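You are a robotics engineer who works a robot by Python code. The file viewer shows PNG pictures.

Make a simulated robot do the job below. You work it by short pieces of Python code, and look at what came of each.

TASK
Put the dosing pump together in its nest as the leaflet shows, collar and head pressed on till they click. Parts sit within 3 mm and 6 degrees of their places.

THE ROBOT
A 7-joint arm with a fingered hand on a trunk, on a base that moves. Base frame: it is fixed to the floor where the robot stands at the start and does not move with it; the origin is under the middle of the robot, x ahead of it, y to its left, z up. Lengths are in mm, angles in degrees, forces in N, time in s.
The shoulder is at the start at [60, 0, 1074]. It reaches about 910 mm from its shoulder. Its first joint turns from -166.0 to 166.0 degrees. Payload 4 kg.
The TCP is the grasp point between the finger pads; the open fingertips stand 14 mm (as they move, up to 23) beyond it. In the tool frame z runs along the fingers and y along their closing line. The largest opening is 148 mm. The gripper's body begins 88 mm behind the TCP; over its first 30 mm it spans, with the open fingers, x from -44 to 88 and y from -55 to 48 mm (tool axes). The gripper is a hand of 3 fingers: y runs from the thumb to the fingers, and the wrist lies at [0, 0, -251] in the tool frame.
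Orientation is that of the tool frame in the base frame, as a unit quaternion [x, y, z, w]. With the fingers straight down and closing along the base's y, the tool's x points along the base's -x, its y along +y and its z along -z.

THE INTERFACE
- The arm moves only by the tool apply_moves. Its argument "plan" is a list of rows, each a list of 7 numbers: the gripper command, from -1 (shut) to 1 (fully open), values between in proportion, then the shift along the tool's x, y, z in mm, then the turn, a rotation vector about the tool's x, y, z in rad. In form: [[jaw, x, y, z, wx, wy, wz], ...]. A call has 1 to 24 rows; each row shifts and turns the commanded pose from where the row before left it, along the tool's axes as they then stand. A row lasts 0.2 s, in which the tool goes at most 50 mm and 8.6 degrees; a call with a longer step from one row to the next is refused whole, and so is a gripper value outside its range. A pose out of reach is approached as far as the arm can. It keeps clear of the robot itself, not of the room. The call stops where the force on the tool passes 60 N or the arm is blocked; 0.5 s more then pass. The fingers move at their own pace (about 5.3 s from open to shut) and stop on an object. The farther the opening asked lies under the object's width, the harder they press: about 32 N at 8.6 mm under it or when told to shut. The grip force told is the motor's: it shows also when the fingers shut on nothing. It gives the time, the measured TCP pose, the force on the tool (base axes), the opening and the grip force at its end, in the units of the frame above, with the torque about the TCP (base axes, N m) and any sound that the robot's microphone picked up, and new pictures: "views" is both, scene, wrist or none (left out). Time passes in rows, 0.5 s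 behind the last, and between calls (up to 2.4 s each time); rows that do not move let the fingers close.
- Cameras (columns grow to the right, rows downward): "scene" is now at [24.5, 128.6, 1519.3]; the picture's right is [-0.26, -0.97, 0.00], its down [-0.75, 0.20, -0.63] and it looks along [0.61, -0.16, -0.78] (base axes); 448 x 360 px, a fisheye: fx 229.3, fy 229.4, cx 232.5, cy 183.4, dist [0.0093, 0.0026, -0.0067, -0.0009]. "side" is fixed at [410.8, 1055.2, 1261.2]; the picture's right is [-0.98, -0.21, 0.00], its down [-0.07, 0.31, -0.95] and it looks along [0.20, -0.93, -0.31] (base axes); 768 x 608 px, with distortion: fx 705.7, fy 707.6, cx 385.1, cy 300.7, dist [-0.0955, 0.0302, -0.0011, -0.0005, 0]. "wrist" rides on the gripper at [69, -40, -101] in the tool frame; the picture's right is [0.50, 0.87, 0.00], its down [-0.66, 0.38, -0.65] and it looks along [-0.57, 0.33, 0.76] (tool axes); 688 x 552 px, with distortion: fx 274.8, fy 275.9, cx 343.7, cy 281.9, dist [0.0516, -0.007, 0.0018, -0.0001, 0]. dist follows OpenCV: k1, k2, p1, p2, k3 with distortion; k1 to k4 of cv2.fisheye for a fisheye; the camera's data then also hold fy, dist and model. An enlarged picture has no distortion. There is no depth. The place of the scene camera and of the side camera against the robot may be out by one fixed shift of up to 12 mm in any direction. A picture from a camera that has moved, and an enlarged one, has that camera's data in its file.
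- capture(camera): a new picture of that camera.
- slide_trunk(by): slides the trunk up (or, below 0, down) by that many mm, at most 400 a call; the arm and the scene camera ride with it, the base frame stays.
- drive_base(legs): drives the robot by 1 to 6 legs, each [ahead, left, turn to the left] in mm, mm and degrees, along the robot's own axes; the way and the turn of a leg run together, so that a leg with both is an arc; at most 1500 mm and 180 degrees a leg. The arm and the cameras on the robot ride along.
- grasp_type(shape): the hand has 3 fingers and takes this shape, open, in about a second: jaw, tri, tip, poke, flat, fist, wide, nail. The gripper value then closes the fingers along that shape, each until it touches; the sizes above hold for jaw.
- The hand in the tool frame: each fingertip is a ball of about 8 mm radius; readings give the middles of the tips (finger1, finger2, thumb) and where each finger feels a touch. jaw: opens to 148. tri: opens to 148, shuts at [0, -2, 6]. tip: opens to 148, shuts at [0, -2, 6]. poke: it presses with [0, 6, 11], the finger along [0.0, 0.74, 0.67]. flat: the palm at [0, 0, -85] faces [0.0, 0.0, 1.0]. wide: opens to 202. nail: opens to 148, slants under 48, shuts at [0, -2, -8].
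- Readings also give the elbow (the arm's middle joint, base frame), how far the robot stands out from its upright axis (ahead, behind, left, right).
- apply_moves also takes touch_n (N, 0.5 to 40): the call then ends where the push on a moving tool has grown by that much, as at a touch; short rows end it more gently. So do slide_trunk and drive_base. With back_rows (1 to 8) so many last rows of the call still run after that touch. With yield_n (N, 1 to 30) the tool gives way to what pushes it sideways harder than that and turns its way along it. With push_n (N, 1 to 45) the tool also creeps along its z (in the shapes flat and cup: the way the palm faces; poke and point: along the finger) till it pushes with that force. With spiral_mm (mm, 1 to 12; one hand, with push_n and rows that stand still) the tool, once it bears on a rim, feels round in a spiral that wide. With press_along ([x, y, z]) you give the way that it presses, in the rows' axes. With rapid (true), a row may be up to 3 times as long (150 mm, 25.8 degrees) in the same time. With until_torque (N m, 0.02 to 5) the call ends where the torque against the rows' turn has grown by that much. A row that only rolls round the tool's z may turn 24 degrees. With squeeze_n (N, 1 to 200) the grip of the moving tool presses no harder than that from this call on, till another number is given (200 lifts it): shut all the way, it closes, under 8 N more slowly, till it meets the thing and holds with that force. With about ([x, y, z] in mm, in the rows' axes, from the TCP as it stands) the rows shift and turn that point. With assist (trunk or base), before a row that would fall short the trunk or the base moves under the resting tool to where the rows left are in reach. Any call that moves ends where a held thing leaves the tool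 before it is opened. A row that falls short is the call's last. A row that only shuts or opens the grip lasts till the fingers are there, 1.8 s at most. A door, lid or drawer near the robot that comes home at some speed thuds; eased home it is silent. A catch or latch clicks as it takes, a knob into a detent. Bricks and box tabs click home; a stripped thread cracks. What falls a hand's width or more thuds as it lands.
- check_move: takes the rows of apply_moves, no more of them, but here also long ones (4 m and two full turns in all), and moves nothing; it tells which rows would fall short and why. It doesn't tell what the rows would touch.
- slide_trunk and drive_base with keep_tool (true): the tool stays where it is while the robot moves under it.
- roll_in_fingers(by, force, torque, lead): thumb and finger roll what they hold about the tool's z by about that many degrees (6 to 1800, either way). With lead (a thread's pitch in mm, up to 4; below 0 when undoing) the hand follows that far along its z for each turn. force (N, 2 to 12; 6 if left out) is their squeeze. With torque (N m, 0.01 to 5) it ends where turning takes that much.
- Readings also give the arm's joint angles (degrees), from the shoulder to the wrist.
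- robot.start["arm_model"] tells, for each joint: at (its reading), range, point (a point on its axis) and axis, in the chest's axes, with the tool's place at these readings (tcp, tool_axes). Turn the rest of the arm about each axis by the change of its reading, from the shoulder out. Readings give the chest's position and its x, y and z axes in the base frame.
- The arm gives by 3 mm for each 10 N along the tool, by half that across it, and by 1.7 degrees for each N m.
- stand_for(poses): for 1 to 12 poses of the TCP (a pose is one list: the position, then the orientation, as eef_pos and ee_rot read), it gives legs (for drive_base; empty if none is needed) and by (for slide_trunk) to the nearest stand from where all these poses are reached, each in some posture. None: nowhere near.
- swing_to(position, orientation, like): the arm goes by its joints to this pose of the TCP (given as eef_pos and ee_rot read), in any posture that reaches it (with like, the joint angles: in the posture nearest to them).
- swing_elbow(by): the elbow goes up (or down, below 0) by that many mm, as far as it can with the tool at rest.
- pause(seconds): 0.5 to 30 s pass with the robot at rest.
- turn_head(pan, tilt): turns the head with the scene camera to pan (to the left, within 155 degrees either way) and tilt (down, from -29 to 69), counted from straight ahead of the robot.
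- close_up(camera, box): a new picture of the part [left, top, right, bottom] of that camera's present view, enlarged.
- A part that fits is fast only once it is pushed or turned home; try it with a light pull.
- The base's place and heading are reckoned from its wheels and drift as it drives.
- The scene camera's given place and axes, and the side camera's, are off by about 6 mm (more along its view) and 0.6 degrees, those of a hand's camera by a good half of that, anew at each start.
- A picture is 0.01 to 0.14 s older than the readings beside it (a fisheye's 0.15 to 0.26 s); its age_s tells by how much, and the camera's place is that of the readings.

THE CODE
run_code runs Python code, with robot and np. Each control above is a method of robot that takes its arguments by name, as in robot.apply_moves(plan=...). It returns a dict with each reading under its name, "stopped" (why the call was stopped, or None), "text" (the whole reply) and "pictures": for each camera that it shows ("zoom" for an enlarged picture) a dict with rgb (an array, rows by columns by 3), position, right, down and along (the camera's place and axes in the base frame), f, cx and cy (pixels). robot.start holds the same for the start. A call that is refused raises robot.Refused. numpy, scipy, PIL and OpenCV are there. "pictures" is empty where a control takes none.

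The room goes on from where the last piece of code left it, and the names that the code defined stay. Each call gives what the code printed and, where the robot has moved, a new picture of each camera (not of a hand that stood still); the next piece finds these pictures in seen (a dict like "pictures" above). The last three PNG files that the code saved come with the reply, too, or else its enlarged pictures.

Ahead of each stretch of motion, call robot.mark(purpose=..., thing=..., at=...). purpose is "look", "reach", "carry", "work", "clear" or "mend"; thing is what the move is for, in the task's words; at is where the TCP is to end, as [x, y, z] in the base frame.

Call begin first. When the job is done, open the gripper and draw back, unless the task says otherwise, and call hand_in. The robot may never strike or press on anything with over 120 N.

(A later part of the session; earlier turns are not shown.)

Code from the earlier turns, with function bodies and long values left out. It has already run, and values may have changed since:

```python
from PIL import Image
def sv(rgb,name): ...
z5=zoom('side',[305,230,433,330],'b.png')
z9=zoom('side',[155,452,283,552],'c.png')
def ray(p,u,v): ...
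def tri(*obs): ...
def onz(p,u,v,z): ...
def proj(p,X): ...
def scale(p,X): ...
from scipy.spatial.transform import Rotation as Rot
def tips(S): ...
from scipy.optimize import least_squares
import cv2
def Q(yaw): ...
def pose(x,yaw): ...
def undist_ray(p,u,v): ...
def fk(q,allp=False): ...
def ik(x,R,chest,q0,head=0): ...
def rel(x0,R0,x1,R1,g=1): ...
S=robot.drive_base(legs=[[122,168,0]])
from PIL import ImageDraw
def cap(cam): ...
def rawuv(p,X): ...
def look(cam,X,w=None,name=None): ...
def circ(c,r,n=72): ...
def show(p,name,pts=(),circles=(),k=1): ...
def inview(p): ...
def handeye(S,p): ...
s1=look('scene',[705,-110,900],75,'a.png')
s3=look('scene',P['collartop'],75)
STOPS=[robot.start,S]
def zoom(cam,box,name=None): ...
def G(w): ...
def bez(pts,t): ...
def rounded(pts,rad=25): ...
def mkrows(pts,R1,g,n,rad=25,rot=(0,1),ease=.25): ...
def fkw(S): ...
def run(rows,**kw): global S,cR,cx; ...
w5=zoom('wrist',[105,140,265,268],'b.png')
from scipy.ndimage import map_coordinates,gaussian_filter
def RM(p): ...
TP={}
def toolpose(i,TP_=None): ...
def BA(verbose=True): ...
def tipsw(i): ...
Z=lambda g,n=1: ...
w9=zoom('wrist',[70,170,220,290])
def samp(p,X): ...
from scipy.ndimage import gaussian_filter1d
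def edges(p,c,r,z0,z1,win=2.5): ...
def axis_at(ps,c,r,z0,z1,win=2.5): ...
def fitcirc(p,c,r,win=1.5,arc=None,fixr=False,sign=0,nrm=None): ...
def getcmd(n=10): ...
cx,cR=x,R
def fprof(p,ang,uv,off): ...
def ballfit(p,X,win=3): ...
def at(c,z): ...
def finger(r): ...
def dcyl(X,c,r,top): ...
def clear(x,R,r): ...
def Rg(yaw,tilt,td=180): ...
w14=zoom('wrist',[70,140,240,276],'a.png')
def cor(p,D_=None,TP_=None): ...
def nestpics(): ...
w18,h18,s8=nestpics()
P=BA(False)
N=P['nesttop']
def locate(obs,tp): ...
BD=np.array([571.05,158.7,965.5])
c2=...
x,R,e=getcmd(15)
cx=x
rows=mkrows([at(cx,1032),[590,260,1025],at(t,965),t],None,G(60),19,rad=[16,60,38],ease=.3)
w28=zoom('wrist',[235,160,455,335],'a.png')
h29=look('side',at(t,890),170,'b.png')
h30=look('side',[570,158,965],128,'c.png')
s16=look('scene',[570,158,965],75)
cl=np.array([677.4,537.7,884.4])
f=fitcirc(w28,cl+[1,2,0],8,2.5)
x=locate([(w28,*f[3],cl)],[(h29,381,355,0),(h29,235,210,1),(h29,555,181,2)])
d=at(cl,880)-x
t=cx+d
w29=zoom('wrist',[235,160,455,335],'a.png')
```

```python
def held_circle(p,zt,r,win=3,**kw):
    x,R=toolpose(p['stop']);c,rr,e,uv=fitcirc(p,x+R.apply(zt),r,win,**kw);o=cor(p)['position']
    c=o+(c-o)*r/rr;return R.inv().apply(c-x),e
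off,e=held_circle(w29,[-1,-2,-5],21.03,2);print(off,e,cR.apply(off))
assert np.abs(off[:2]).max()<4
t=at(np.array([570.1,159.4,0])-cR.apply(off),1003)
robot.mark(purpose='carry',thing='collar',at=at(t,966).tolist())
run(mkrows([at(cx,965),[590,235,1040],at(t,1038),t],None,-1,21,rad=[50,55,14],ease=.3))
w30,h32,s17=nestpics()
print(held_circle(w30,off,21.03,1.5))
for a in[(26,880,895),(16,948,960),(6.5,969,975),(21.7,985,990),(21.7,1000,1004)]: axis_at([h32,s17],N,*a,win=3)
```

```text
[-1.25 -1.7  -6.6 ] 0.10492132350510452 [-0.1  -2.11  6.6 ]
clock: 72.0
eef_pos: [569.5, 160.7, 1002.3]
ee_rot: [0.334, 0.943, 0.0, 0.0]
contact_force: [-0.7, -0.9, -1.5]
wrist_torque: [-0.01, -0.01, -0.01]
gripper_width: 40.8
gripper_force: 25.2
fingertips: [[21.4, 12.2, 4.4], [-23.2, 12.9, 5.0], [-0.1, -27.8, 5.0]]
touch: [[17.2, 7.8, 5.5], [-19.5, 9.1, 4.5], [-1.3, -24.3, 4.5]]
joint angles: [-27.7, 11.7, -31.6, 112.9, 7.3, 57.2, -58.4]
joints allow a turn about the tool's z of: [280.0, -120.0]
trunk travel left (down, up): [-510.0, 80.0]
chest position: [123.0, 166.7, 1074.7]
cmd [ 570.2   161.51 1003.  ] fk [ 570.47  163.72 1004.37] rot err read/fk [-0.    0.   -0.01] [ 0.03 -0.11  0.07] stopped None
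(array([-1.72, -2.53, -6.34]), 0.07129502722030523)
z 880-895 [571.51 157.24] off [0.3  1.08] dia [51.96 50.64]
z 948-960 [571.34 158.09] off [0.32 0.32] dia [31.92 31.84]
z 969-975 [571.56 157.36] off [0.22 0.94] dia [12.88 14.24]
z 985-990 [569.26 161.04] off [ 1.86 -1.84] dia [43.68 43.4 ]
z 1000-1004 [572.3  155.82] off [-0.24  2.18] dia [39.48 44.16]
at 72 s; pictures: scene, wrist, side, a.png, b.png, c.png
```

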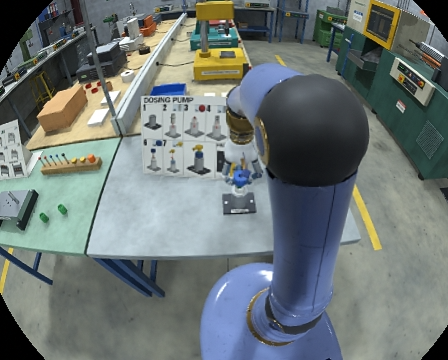

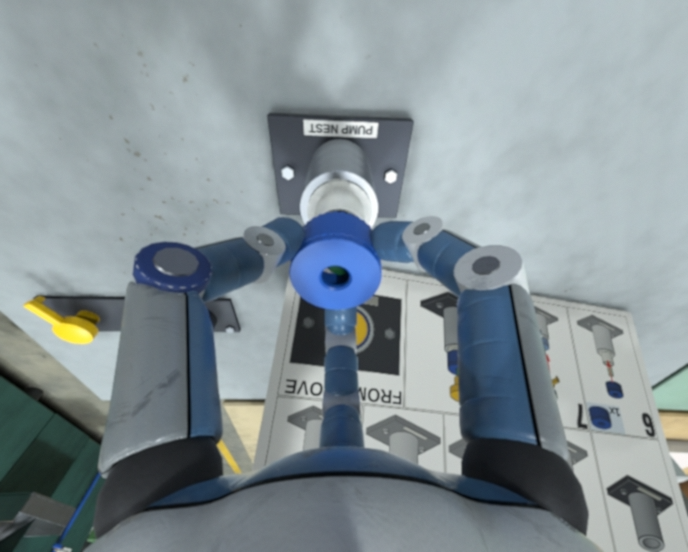

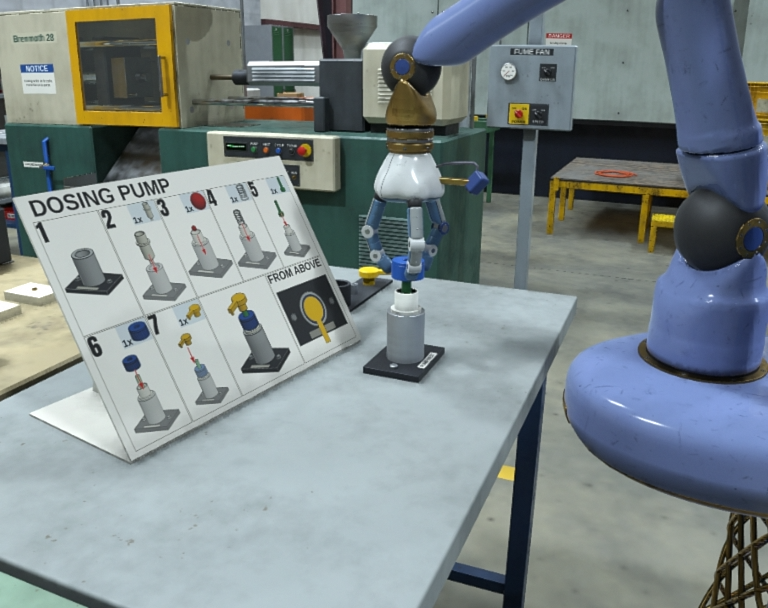

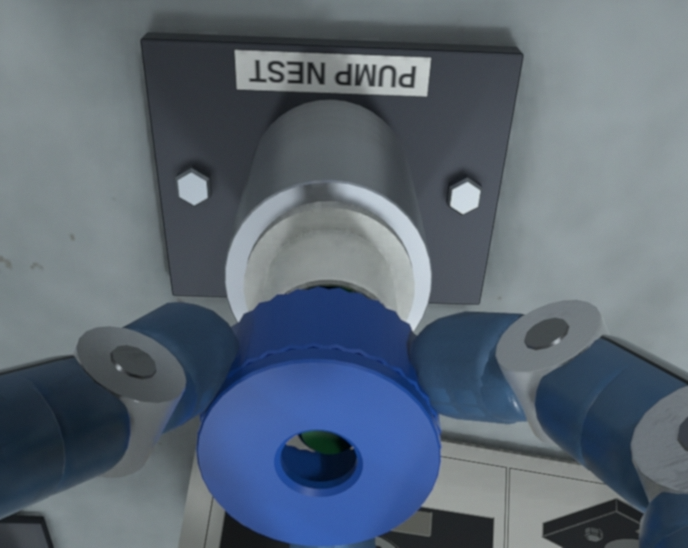

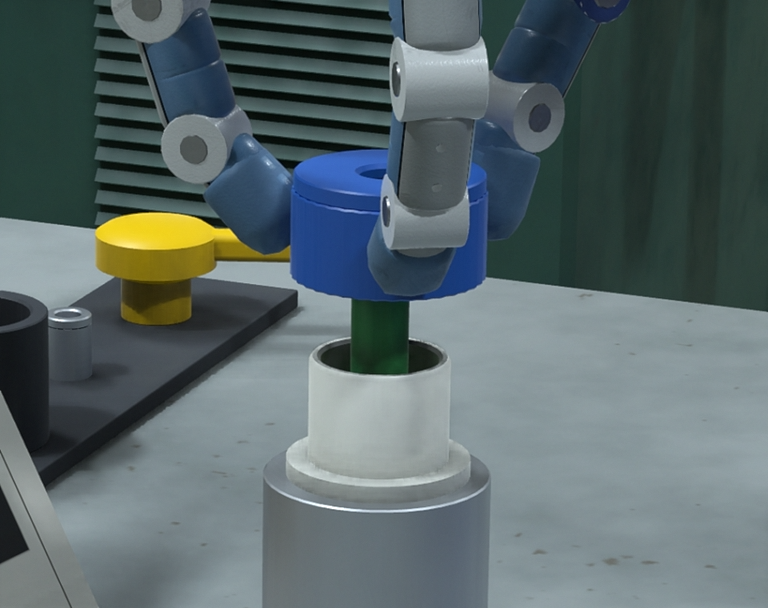

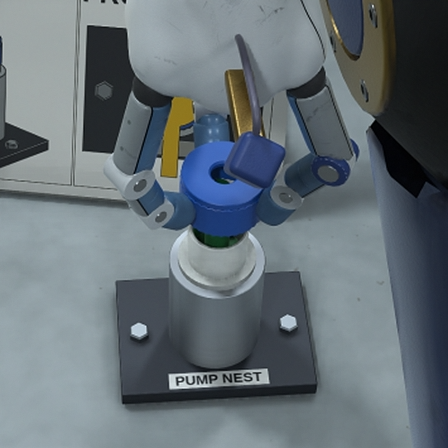

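```python
w31=zoom('wrist',[275,200,405,320])
def wristfix(obs):
    i=len(STOPS)-1
    def f(d):
        T={i:d};r=list(d/[1.5,1.5,1.5,.12,.12,.2])
        for p,u,v,X in obs:
            q=cor(p,None,T);r+=list((proj(q,X)-[u,v])*scale(q,X)/.2)
        return r
    s=least_squares(f,np.zeros(6));TP[i]=s.x;print('tool',toolpose(i)[0],s.x,s.cost)
wristfix([(w30,523,54,P['nestFL']),(w30,141,39,P['nestFR']),(w30,464.5,197.5,P['boltL']),(w30,193,188.5,P['boltR']),(w30,172,296,P['nestBR'])])
print('nest in wrist',fitcirc(w30,N,25.5,1.2,arc=(85,260),fixr=True,sign=-1)[0],'stem top in wrist',fitcirc(w31,[571.2,158.6,997.4],5.3,1.5,arc=(-70,50),fixr=True)[0])
def cpts(x,r,z,a):
    return x[:3]+Rot.from_rotvec(np.radians([x[3],x[4],0])).apply(np.c_[r*np.cos(a),r*np.sin(a),z+0*a])
def fitpart(x,items,wins=(2,1.2,.7,.5),shift={}):
    x=np.array(x,float)
    for win in wins:
        M=[]
        for p,r,z,a0,a1 in items:
            q=cor(p);sh=shift.get(p['cam'],0);a=np.radians(np.arange(a0,a1,2.));uv=proj(q,cpts(x,r,z,a)+sh);tg=proj(q,cpts(x,r,z,a+.01)+sh)-uv
            n=np.c_[tg[:,1],-tg[:,0]];n/=np.linalg.norm(n,axis=1)[:,None];sc_=scale(q,x[:3]);t=np.arange(-win-.4,win+.4,.04)/sc_
            U=uv[:,None]+t[None,:,None]*n[:,None];im=np.asarray(p['rgb'],float)
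            I=np.stack([map_coordinates(im[...,k],[U[...,1],U[...,0]],order=1,mode='nearest') for k in range(3)],-1)
            g=np.linalg.norm(gaussian_filter1d(gaussian_filter1d(I,1,axis=0),3.5,axis=1,order=1),axis=2)[:,10:-10]
            M.append((q,r,z,a,uv+t[10:-10][g.argmax(1)][:,None]*n,n,sc_,sh))
        f=lambda x:np.concatenate([((proj(q,cpts(x,r,z,a)+sh)-e)*n).sum(1)*s for q,r,z,a,e,n,s,sh in M])
        s=least_squares(f,x,loss='cauchy',f_scale=.15);x=s.x
    print(x,[round(float(np.median(((proj(q,cpts(x,r,z,a)+sh)-e)*n).sum(1)*s_)),2) for q,r,z,a,e,n,s_,sh in M]);return x
def showpart(p,name,x,cs,k=2):
    im=Image.fromarray(np.asarray(p['rgb']).astype('uint8'));im=im.resize((im.width*k,im.height*k),Image.BICUBIC);d=ImageDraw.Draw(im)
    for r,z in cs:
        for u,v in (proj(cor(p),cpts(x,r,z,np.radians(np.arange(0,360,5))))+.5)*k-.5: d.ellipse([u-.8,v-.8,u+.8,v+.8],fill='red')
    im.save(name)
x0=[570,158,1008.5,0,0]
print('on table');fitpart([*cl,0,0],[(w28,21.03,0,0,360),(w28,21.75,-24,125,215),(z9,21.75,-24,40,200),(z9,21.2,0,220,380)])
IW=[(w31,21.03,0,0,360),(w31,21.75,-24,135,205)];IS=[(h32,21.75,-24,15,95),(h32,21.75,-24,140,185),(h32,21.2,0,285,365)];IC=[(s17,21.03,0,-10,230),(s17,21.75,-24,135,225)]
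fitpart(x0,IW);fitpart(x0,IS+IC);xc=fitpart(x0,IW+IS+IC)
cs=[(21.03,0),(7.8,0),(21.75,-24)];showpart(w31,'a.png',xc,cs);showpart(h32,'b.png',xc,cs);showpart(s17,'c.png',xc,cs,3)
```

```text
tool [ 569.97  160.45 1002.53] [ 0.47 -0.25  0.23  0.02  0.01 -0.02] 1.5299600049501723
nest in wrist [571.57 157.99 938.06] stem top in wrist [572.   158.69 997.4 ]
on table
[677.2  537.81 884.74  -0.05  -0.73] [-0.06, -0.04, -0.27, 0.01]
[ 569.77  157.42 1008.91    0.23    0.18] [-0.01, -0.35]
[ 570.28  157.07 1008.6     2.34   -0.52] [-0.08, -0.06, -0.24, 0.02, -0.46]
[ 570.22  157.11 1008.64    1.95    0.09] [-0.02, -0.12, -0.16, -0.02, -0.15, 0.13, -0.45]
at 72 s; pictures: a.png, b.png, c.png
```

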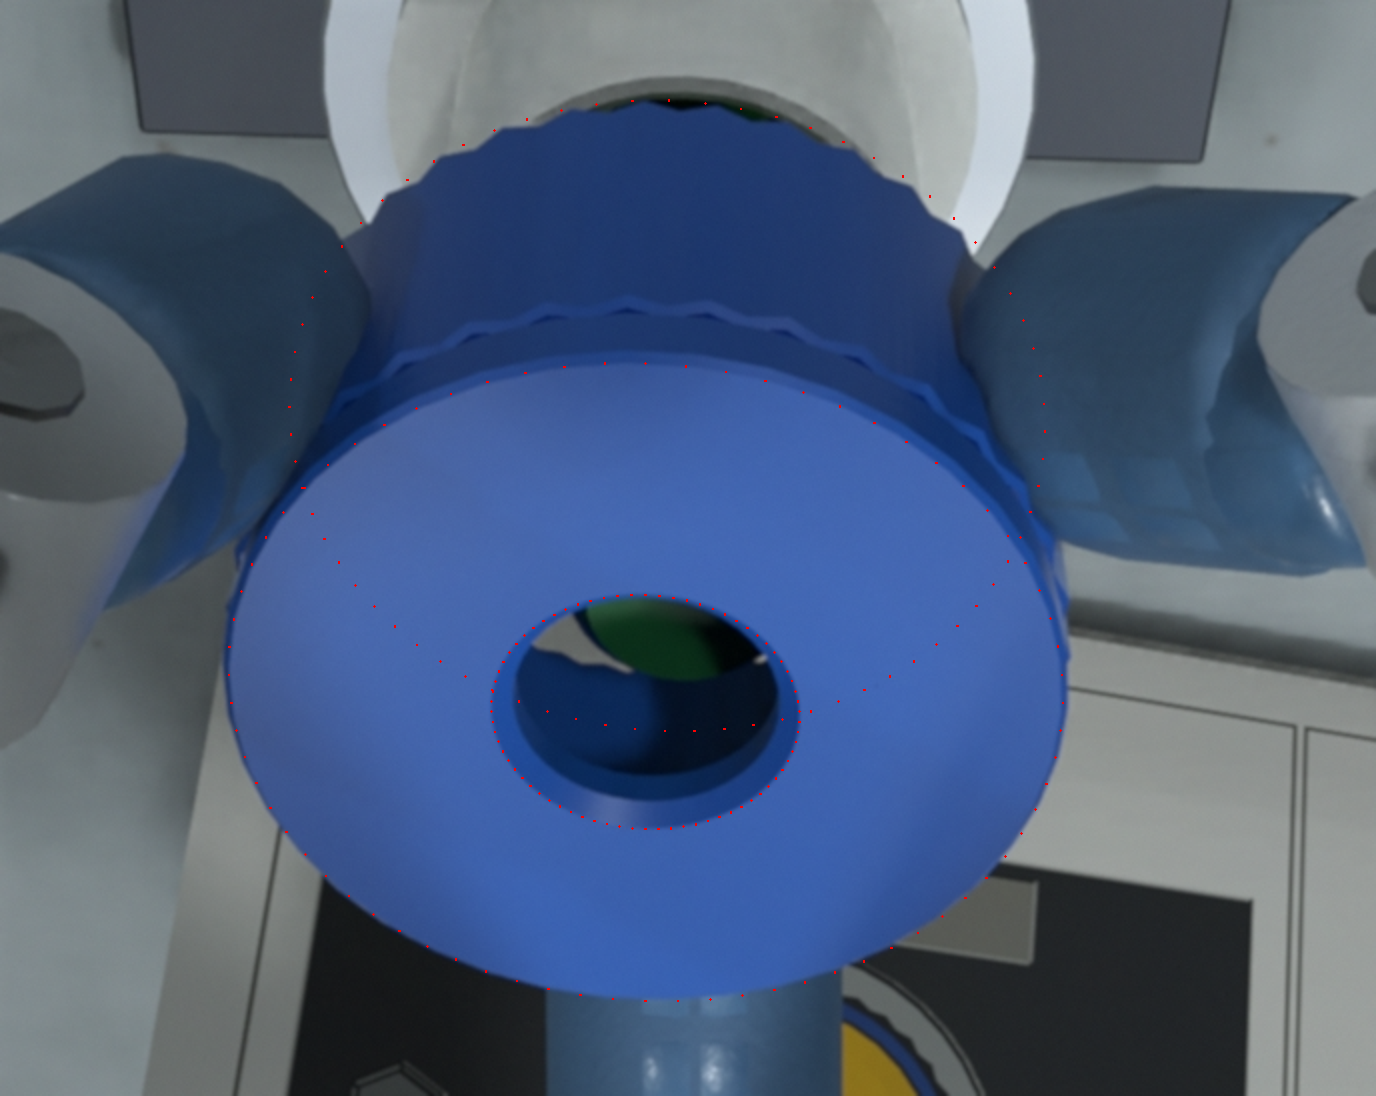

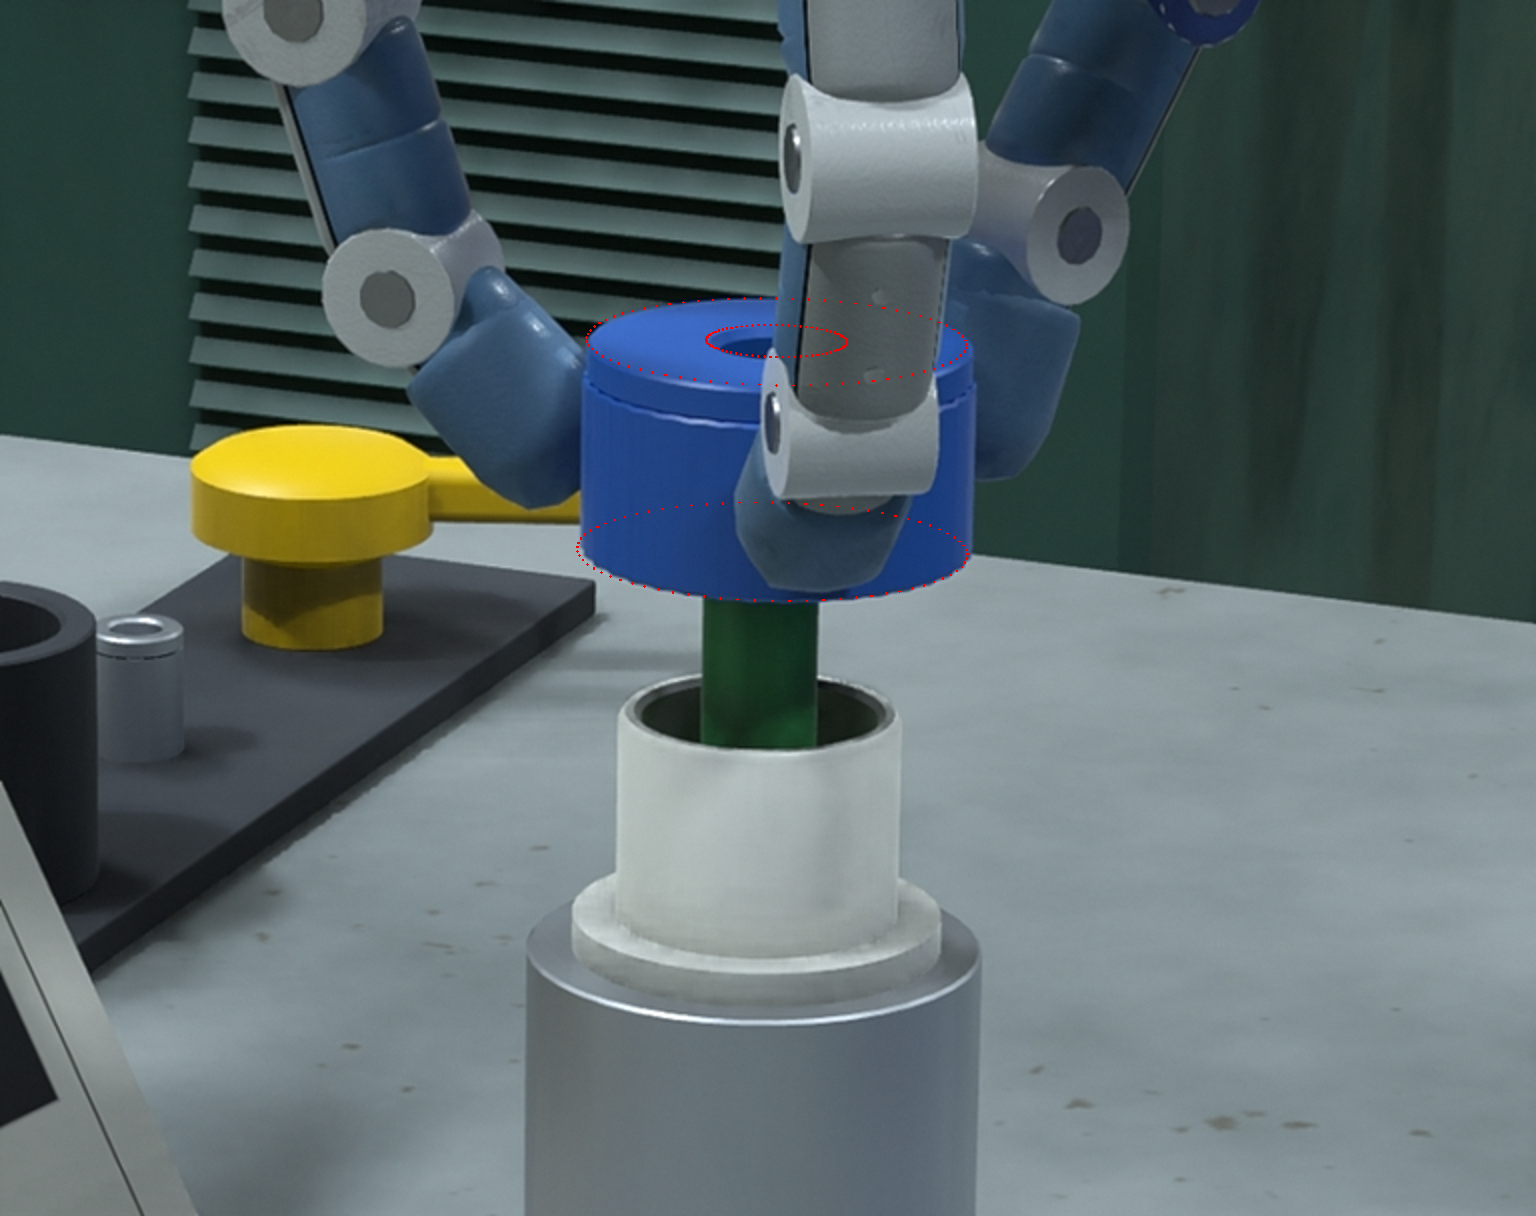

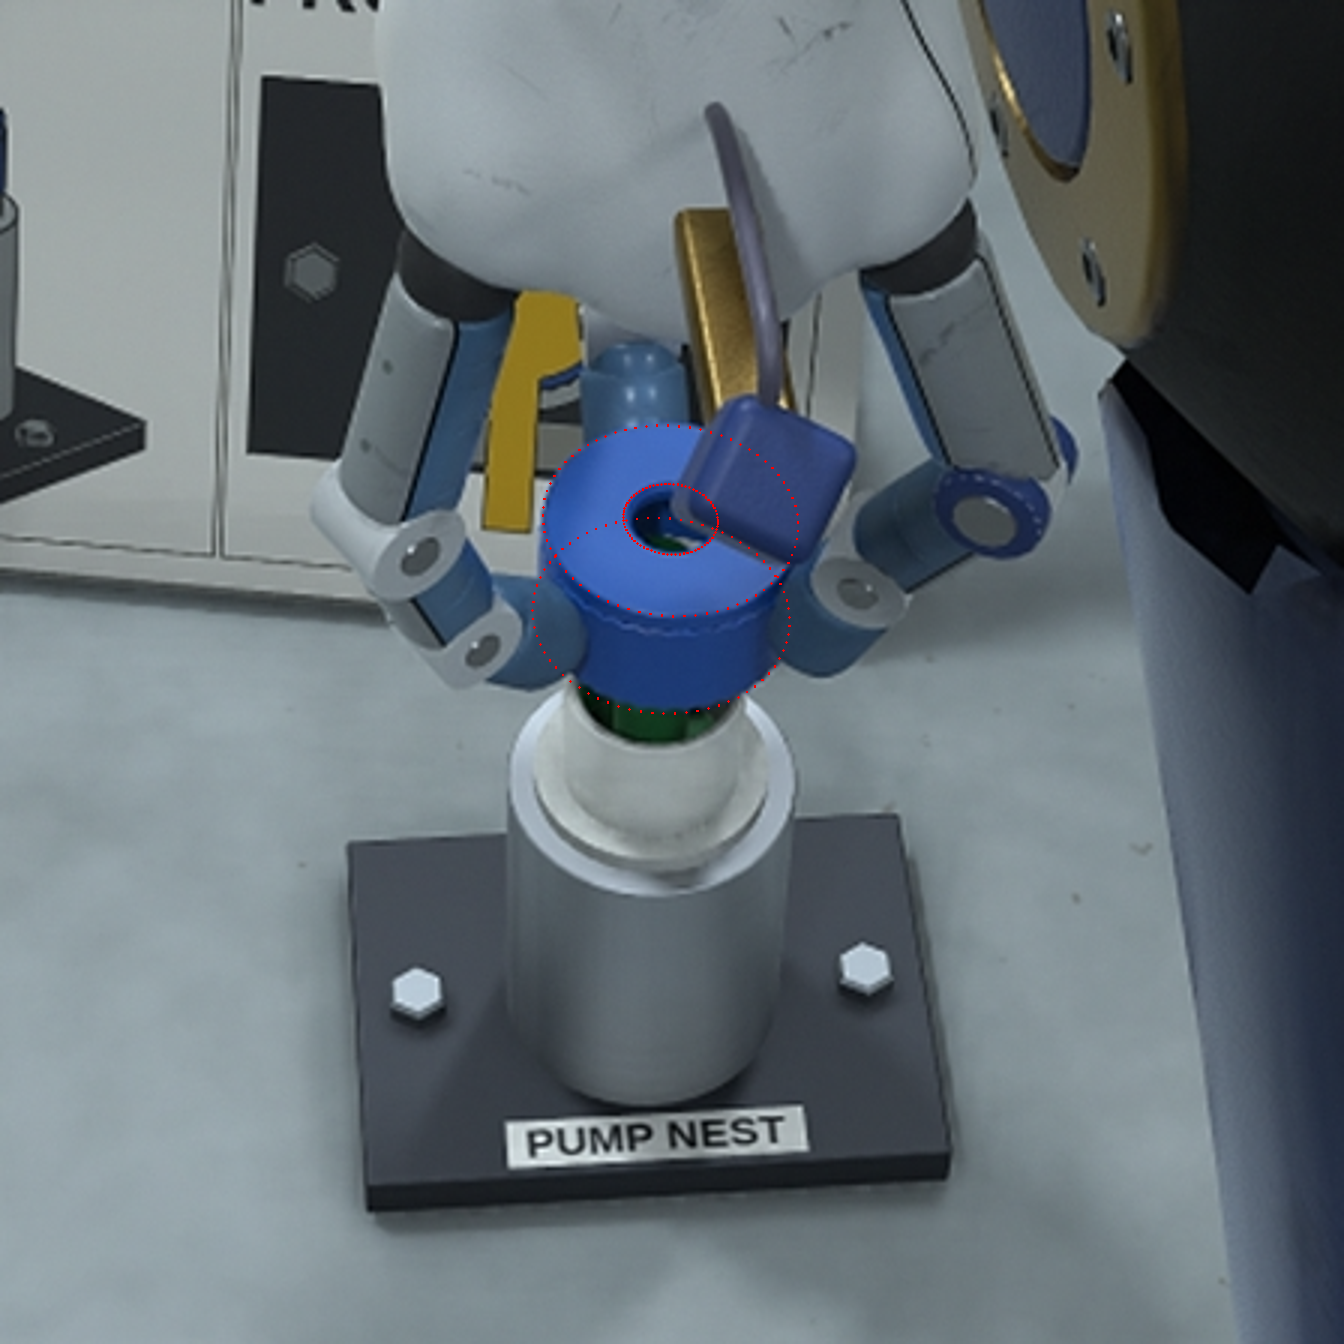

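```python
R1=Rot.from_rotvec(np.radians([-1.9,.3,0]))*cR
t=cx+[1.15,1.1,0]
run(mkrows([t-[0,0,2],t-[0,0,5]],R1,-1,3,rad=1,rot=(0,.65),ease=0))
w32,h33,s18=nestpics();w33=zoom('wrist',[275,200,405,320])
def bolt(p,X):
    uv=proj(cor(p),X);u,v=uv.round().astype(int);im=np.asarray(p['rgb'],float).mean(2);w=40
    sub=im[v-w:v+w,u-w:u+w];m=(sub>.85*np.percentile(sub,97)).astype('uint8');n,lab,st,ce=cv2.connectedComponentsWithStats(m)
    k=min([j for j in range(1,n) if st[j,4]>200],key=lambda j:np.linalg.norm(ce[j]-w));return ce[k]+[u-w,v-w]
def autofix(p):
    ob=[(p,*bolt(p,P[k]),P[k]) for k in('boltL','boltR')];wristfix(ob)
    ob+=[(p,*fitcirc(p,N,25.5,1.2,arc=(85,260),fixr=True,sign=-1)[3],N)];wristfix(ob)
autofix(w32)
def collar(w,h,s,x0):
    return fitpart(x0,[(w,21.03,0,0,360),(w,21.75,-24,135,205),(h,21.75,-24,15,95),(h,21.75,-24,140,185),(h,21.2,0,285,365),(s,21.03,0,-10,230),(s,21.75,-24,135,225)])
xc=collar(w33,h33,s18,[571.3,158.4,1003.6,0,0])
print('stem top in wrist',fitcirc(w33,[571.2,158.6,997.4],5.3,1.5,arc=(-70,50),fixr=True)[0])
for a in[(16,948,960),(6.5,967,971),(21.7,981,986)]: axis_at([h33,s18],N,*a,win=3)
showpart(w33,'a.png',xc,cs)
```

```text
clock: 72.9
eef_pos: [571.3, 162.6, 998.0]
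ee_rot: [0.334, 0.942, -0.016, 0.002]
contact_force: [0.4, -0.3, 0.3]
wrist_torque: [-0.02, 0.0, 0.02]
gripper_width: 40.8
gripper_force: 25.7
fingertips: [[21.4, 12.2, 4.4], [-23.2, 12.9, 5.0], [-0.1, -27.8, 5.0]]
touch: [[16.6, 8.2, 4.8], [-20.1, 9.0, 5.3], [-1.5, -23.9, 4.4]]
joint angles: [-31.6, 13.2, -35.0, 112.5, 6.8, 57.2, -57.4]
joints allow a turn about the tool's z of: [280.0, -120.0]
trunk travel left (down, up): [-510.0, 80.0]
chest position: [122.9, 166.5, 1074.8]
cmd [571.35 162.61 998.  ] fk [ 571.84  164.13 1000.12] rot err read/fk [ 0.09  0.1  -0.05] [ 0.11  0.17 -0.03] stopped None
tool [571.81 161.69 998.45] [ 0.51 -0.91  0.45 -0.01 -0.01 -0.05] 0.3542708125853839
tool [571.85 161.78 998.5 ] [ 0.55 -0.82  0.5  -0.03  0.01 -0.06] 0.5017445565837795
[ 571.82  158.55 1004.74    0.42    0.05] [-0.01, -0.06, -0.05, -0.14, -0.22, 0.03, -0.43]
stem top in wrist [571.94 159.08 997.4 ]
z 948-960 [571.07 159.4 ] off [ 0.36 -0.84] dia [31.92 29.12]
z 967-971 [571.34 158.43] off [0.26 0.  ] dia [13.04 15.48]
z 981-986 [571.98 155.65] off [0.1  2.44] dia [43.6  43.56]
at 73 s; pictures: scene, wrist, side, b.png, c.png, a.png
```

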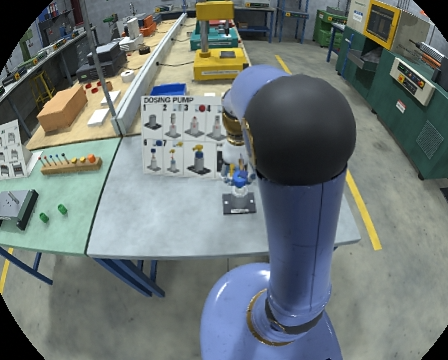

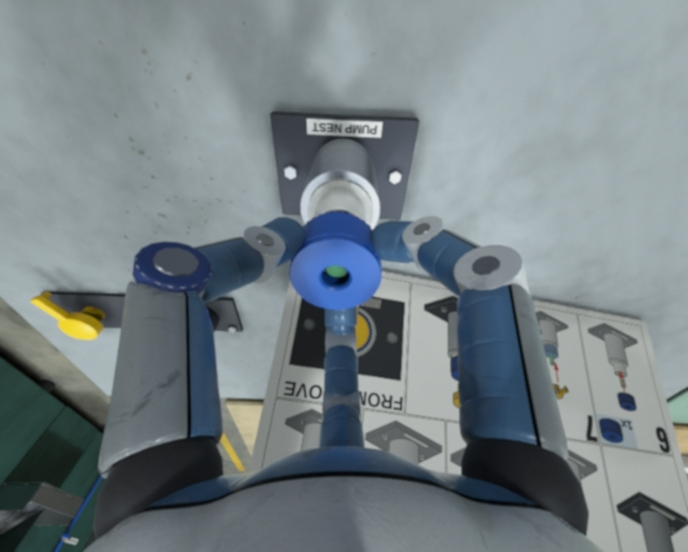

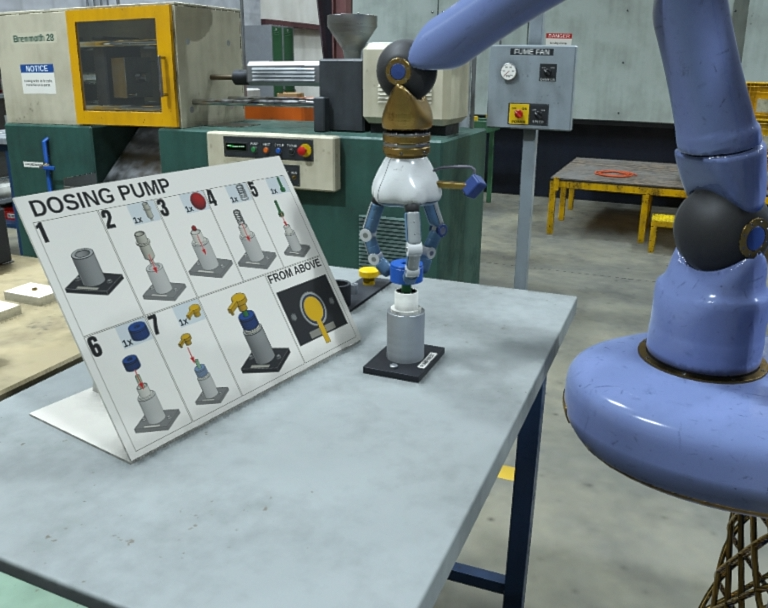

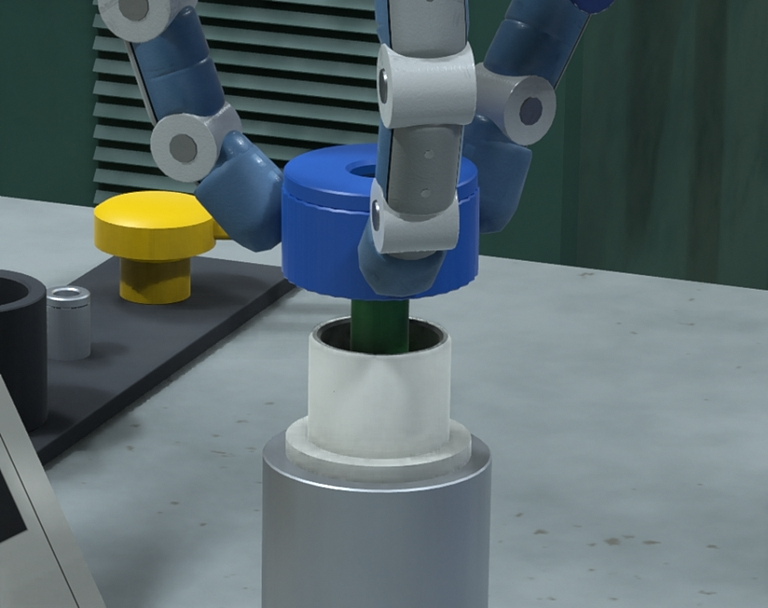

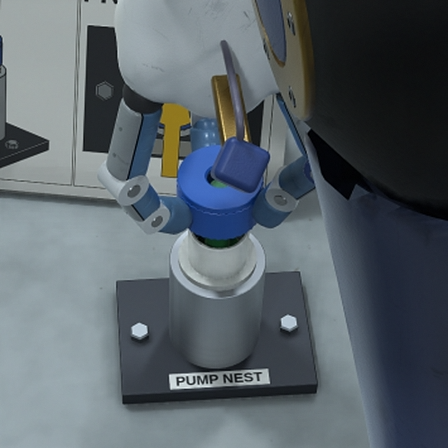

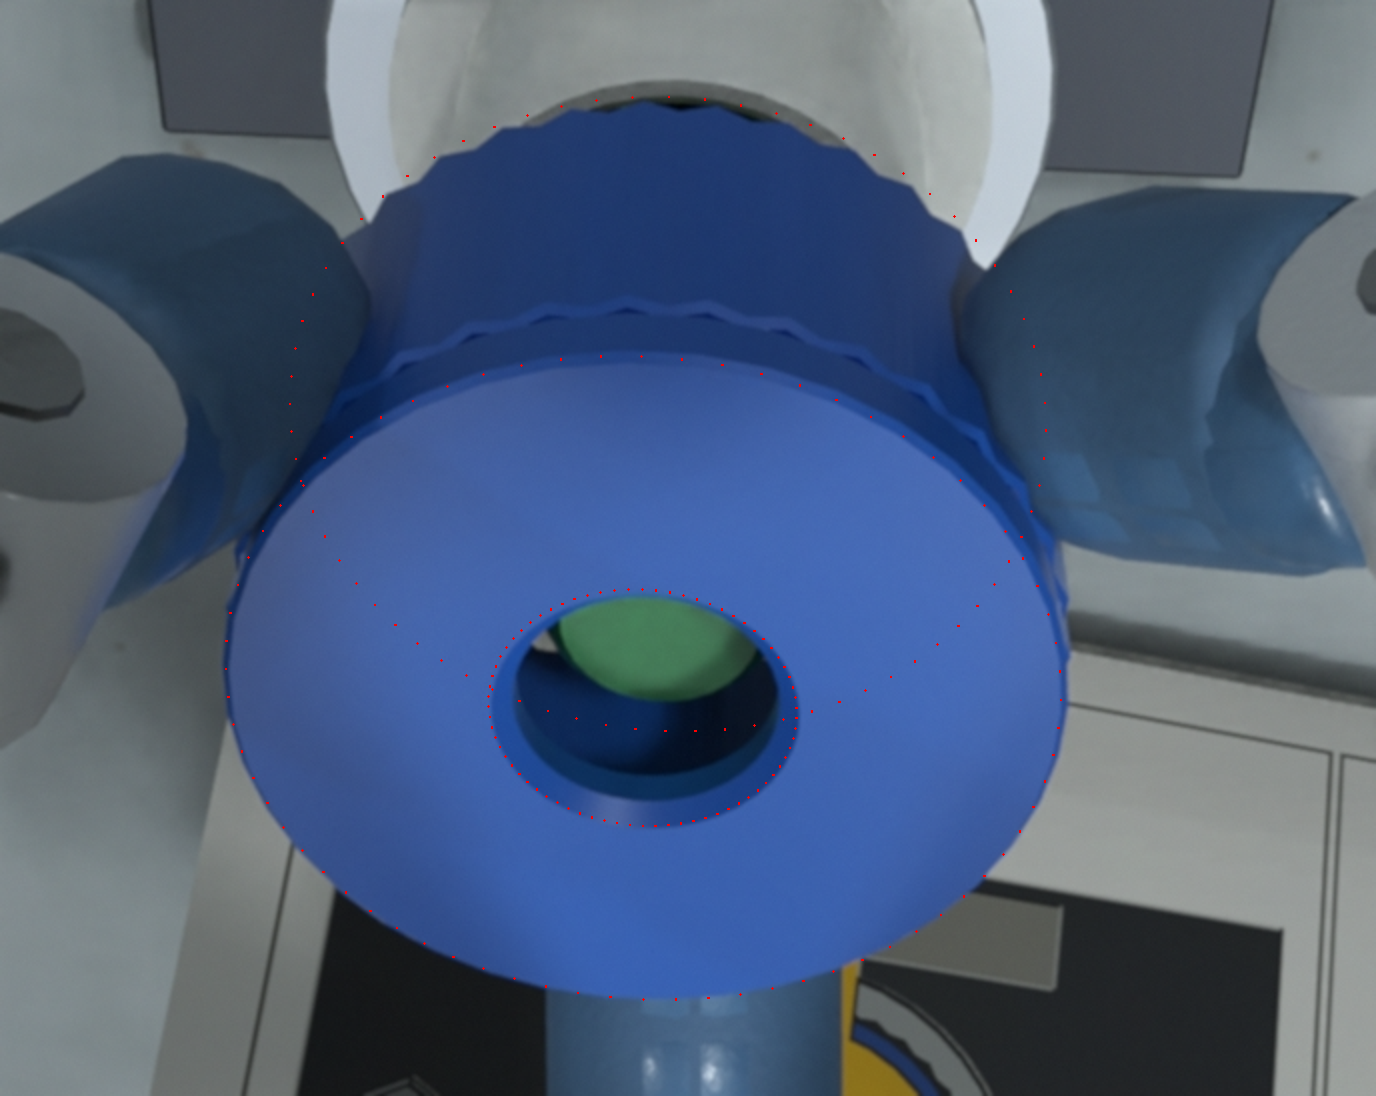

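```python
t=cx+[-.2,-.3,0]
run(mkrows([t-[0,0,36]],None,-1,11,ease=.2),touch_n=5)
w34,h34,s19=nestpics()
```

```text
clock: 75.8
eef_pos: [571.4, 163.3, 964.6]
ee_rot: [0.334, 0.942, -0.016, 0.002]
contact_force: [-0.3, -0.5, 0.1]
wrist_torque: [0.03, -0.03, -0.01]
gripper_width: 41.6
gripper_force: 24.4
fingertips: [[20.7, 10.7, 4.7], [-23.2, 12.9, 5.0], [0.4, -28.6, 4.3]]
touch: [[19.0, 7.1, 4.9], [-20.3, 8.8, 5.1], [-1.0, -23.4, 5.4]]
joint angles: [-30.0, 16.4, -33.6, 115.4, 9.3, 51.5, -59.4]
joints allow a turn about the tool's z of: [280.0, -120.0]
trunk travel left (down, up): [-510.0, 80.0]
chest position: [122.9, 166.7, 1074.8]
heard: snap
stopped in row 11: the force on the tool changed by as much as was asked; the commanded pose now lies on the row's line, as far along as the tool got
cmd [571.15 162.31 962.  ] fk [572.07 164.81 965.88] rot err read/fk [ 0.09  0.1  -0.05] [0.19 0.08 0.02] stopped stopped in row 11: the force on the tool changed by as much as was asked; the commanded pose now lies on the row's line, as far along as the tool got
at 76 s; pictures: scene, wrist, side, a.png, b.png, c.png
```

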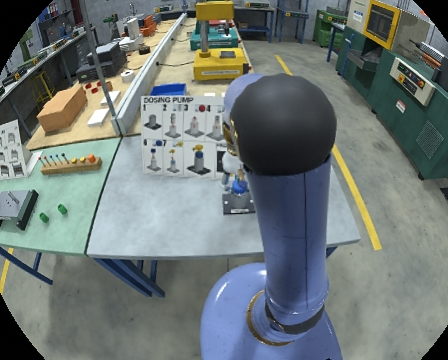

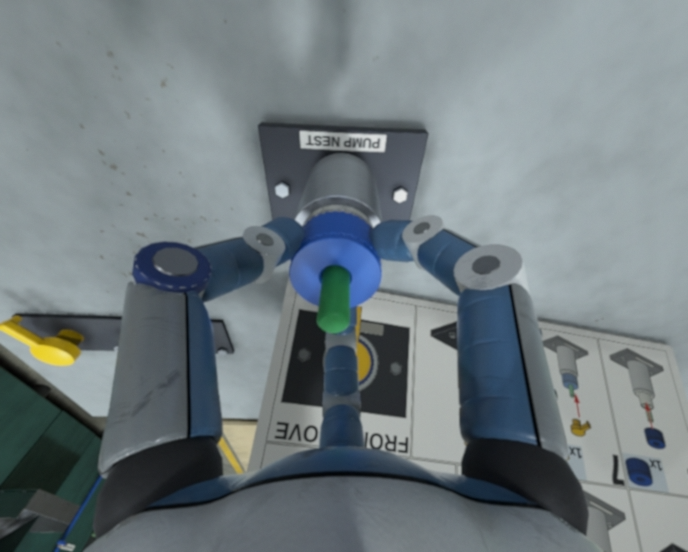

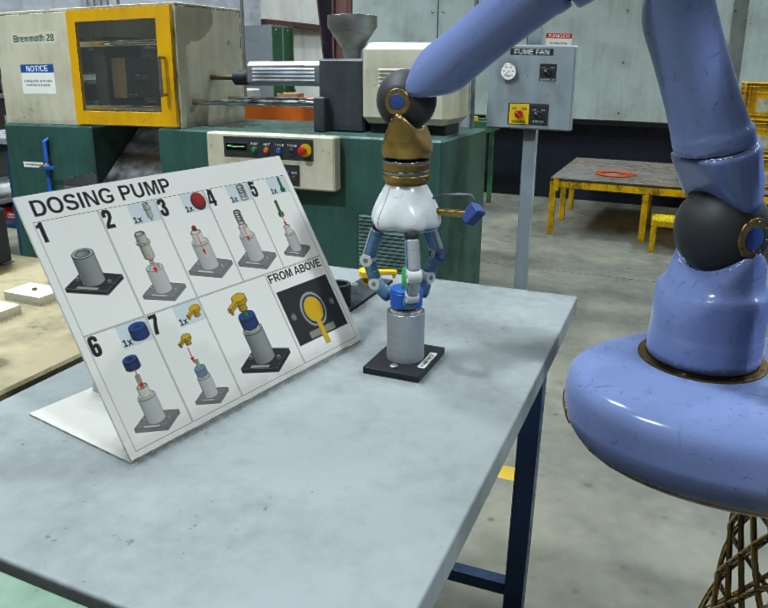

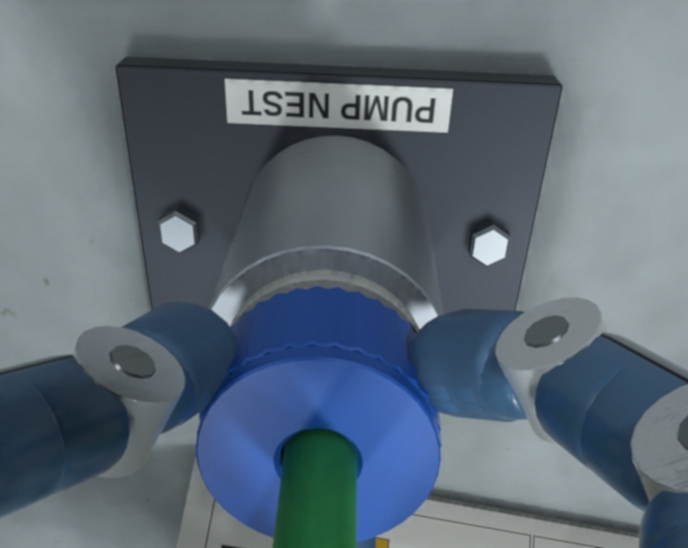

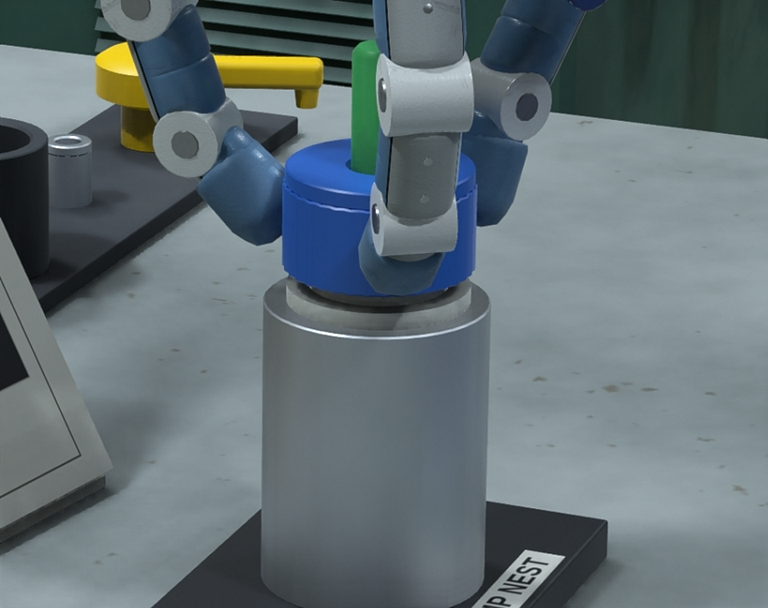

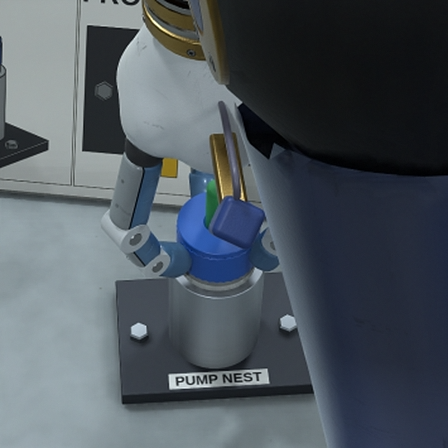

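```python
fitpart([571.5,158.4,970.5,0,0],[(h34,21.75,-24,15,95),(h34,21.75,-24,140,185),(h34,21.2,0,290,365),(s19,21.03,0,20,230),(s19,21.75,-24,135,225)])
x,R,e=getcmd(15);print(x,e);cx=x
box=[342,262,470,363];ha=zoom('side',box)
robot.mark(purpose='work',thing='collar',at=(cx+[0,0,4]).tolist())
run(mkrows([cx+[0,0,4]],None,-1,3,ease=0),touch_n=4)
hb=zoom('side',box);sv(np.hstack([ha['rgb'][:,190:570],hb['rgb'][:,190:570]]),'a.png')
```

```text
[570.73 158.63 970.35   0.62  -0.65] [-0.02, -0.42, -0.05, 0.04, -0.4]
[571.22 162.89 964.49] 0.369840805696442
clock: 76.8
eef_pos: [572.5, 162.7, 967.3]
ee_rot: [0.334, 0.942, -0.016, 0.002]
contact_force: [0.3, -1.1, -1.3]
wrist_torque: [-0.02, 0.0, 0.0]
gripper_width: 41.6
gripper_force: 24.7
fingertips: [[20.7, 10.7, 4.7], [-23.2, 12.9, 5.0], [0.4, -28.6, 4.3]]
touch: [[18.4, 8.3, 4.5], [-20.4, 9.1, 5.9], [-0.5, -24.1, 5.1]]
joint angles: [-30.2, 16.1, -33.6, 115.1, 8.9, 52.1, -59.0]
joints allow a turn about the tool's z of: [280.0, -120.0]
trunk travel left (down, up): [-510.0, 80.0]
chest position: [122.9, 166.6, 1074.8]
cmd [571.22 162.89 968.49] fk [572.   165.59 969.1 ] rot err read/fk [ 0.09  0.1  -0.05] [0.11 0.16 0.1 ] stopped None
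at 77 s; pictures: scene, wrist, side, a.png
```

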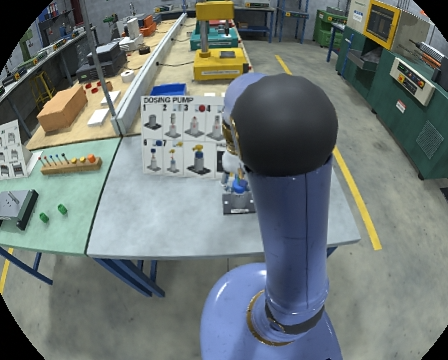

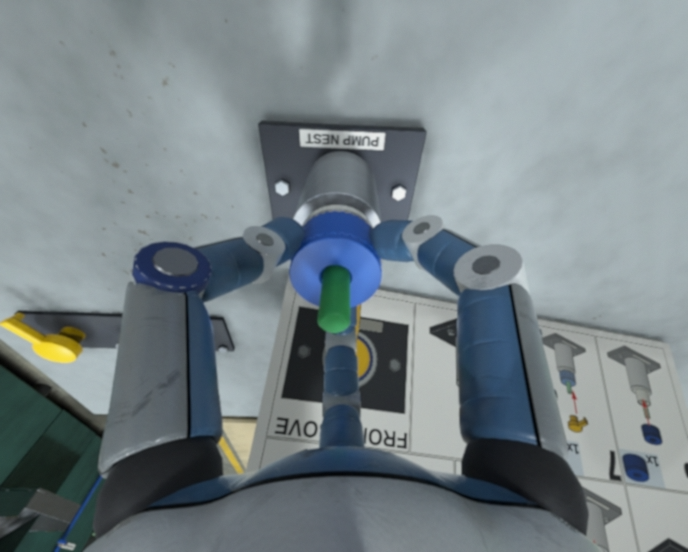

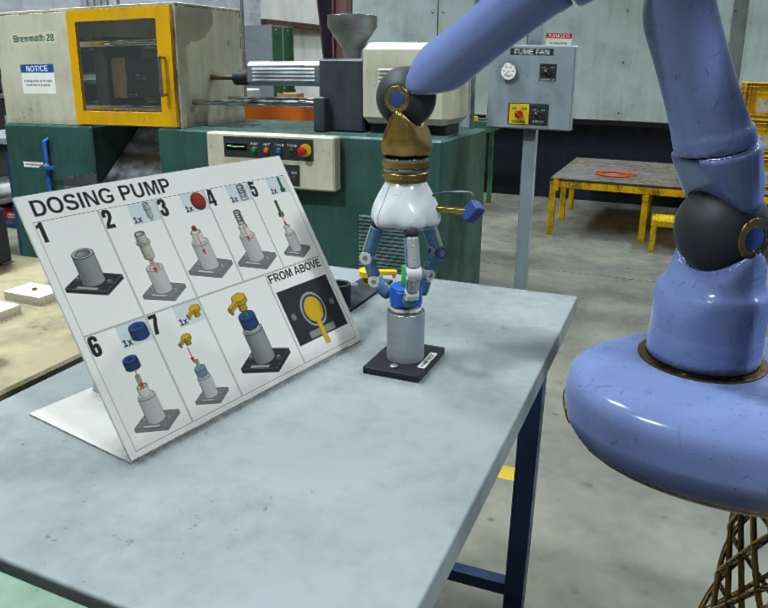

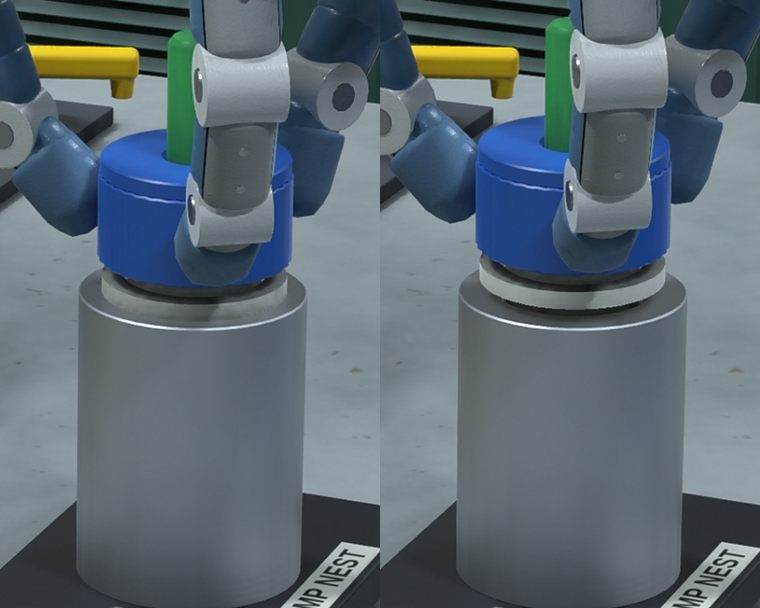

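```python
robot.mark(purpose='work',thing='collar',at=(cx-[0,0,5]).tolist())
run(mkrows([cx-[0,0,5.5]],None,-1,3,ease=0),touch_n=10)
if S['stopped']: cx=getcmd(15)[0]
robot.mark(purpose='clear',thing='collar',at=at(cx,1020).tolist())
run(Z(G(55)))
xh=fitpart([700,-175,893,0,0],[(z5,19,0,30,170),(z5,19,-10,20,180),(z5,11,-26,30,170),(w9,19,0,110,165),(w9,19,0,215,290),(w9,19,-10,95,160),(w5,19,0,60,165),(w5,19,0,215,290),(w5,19,-10,50,160),(w14,19,0,120,165),(s1,19,-10,100,170),(s1,19,0,-70,170)])
showpart(w9,'a.png',xh,[(19,0),(19,-10),(11,-26)]);showpart(z5,'b.png',xh,[(19,0),(19,-10),(11,-26)])
def ang(p,a,b,z):
    d=onz(cor(p),*b,z)-onz(cor(p),*a,z);return np.degrees(np.arctan2(d[1],d[0]))%360
print('spout',ang(w9,(304,348),(90,193),892),ang(w5,(248,343),(85,210),892),ang(w14,(311,402),(90,160),892),ang(w9,(358,289),(200,171),884))
d=P['nestFL']-P['nestFR'];print('nest front',np.degrees(np.arctan2(d[1],d[0]))+90);d=P['boltL']-P['boltR'];print(np.degrees(np.arctan2(d[1],d[0]))+90,ang(w18,(134,51),(547,66),870)+90)
zz=zoom('side',[255,255,360,355],'c.png')
```

```text
clock: 77.7
eef_pos: [571.3, 162.9, 963.2]
ee_rot: [0.334, 0.942, -0.016, 0.002]
contact_force: [0.5, -1.4, 4.3]
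wrist_torque: [0.04, 0.01, 0.02]
gripper_width: 41.6
gripper_force: 25.4
fingertips: [[20.7, 10.7, 4.7], [-23.2, 12.9, 5.0], [0.4, -28.6, 4.3]]
touch: [[18.4, 7.5, 5.1], [-20.0, 8.1, 4.1], [-1.1, -23.8, 4.7]]
joint angles: [-30.0, 16.4, -33.5, 115.4, 9.3, 51.4, -59.3]
joints allow a turn about the tool's z of: [280.0, -120.0]
trunk travel left (down, up): [-510.0, 80.0]
chest position: [122.7, 166.5, 1074.9]
cmd [571.22 162.89 962.99] fk [572.48 165.45 965.78] rot err read/fk [ 0.09  0.1  -0.05] [ 0.2  -0.01  0.02] stopped None
clock: 79.2
eef_pos: [571.3, 163.0, 963.0]
ee_rot: [0.334, 0.942, -0.016, 0.002]
contact_force: [0.3, -0.2, -0.8]
mean force: [0.08, -0.29, 1.14]
wrist_torque: [0.02, 0.03, -0.02]
gripper_width: 57.9
gripper_force: 0.0
fingertips: [[30.8, 16.8, 5.4], [-31.1, 18.2, 5.8], [-0.7, -36.6, 5.4]]
joint angles: [-30.0, 16.4, -33.5, 115.4, 9.2, 51.4, -59.3]
joints allow a turn about the tool's z of: [280.0, -120.0]
trunk travel left (down, up): [-510.0, 80.0]
chest position: [122.9, 166.7, 1074.8]
cmd [571.22 162.89 962.99] fk [572.43 165.11 965.79] rot err read/fk [ 0.09  0.1  -0.05] [0.13 0.   0.08] stopped None
[ 700.09 -174.84  893.61   -0.17   -0.27] [0.02, -0.02, 0.5, -0.1, 0.1, -0.14, 0.06, -0.05, 0.06, 0.14, -0.38, 0.04]
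spout 187.91493215173196 188.12546555565987 188.85423425794642 189.2023926154845
nest front 169.1329671027763
169.05153019829834 169.1738399870584
at 79 s; pictures: scene, wrist, side, a.png, b.png, c.png
```

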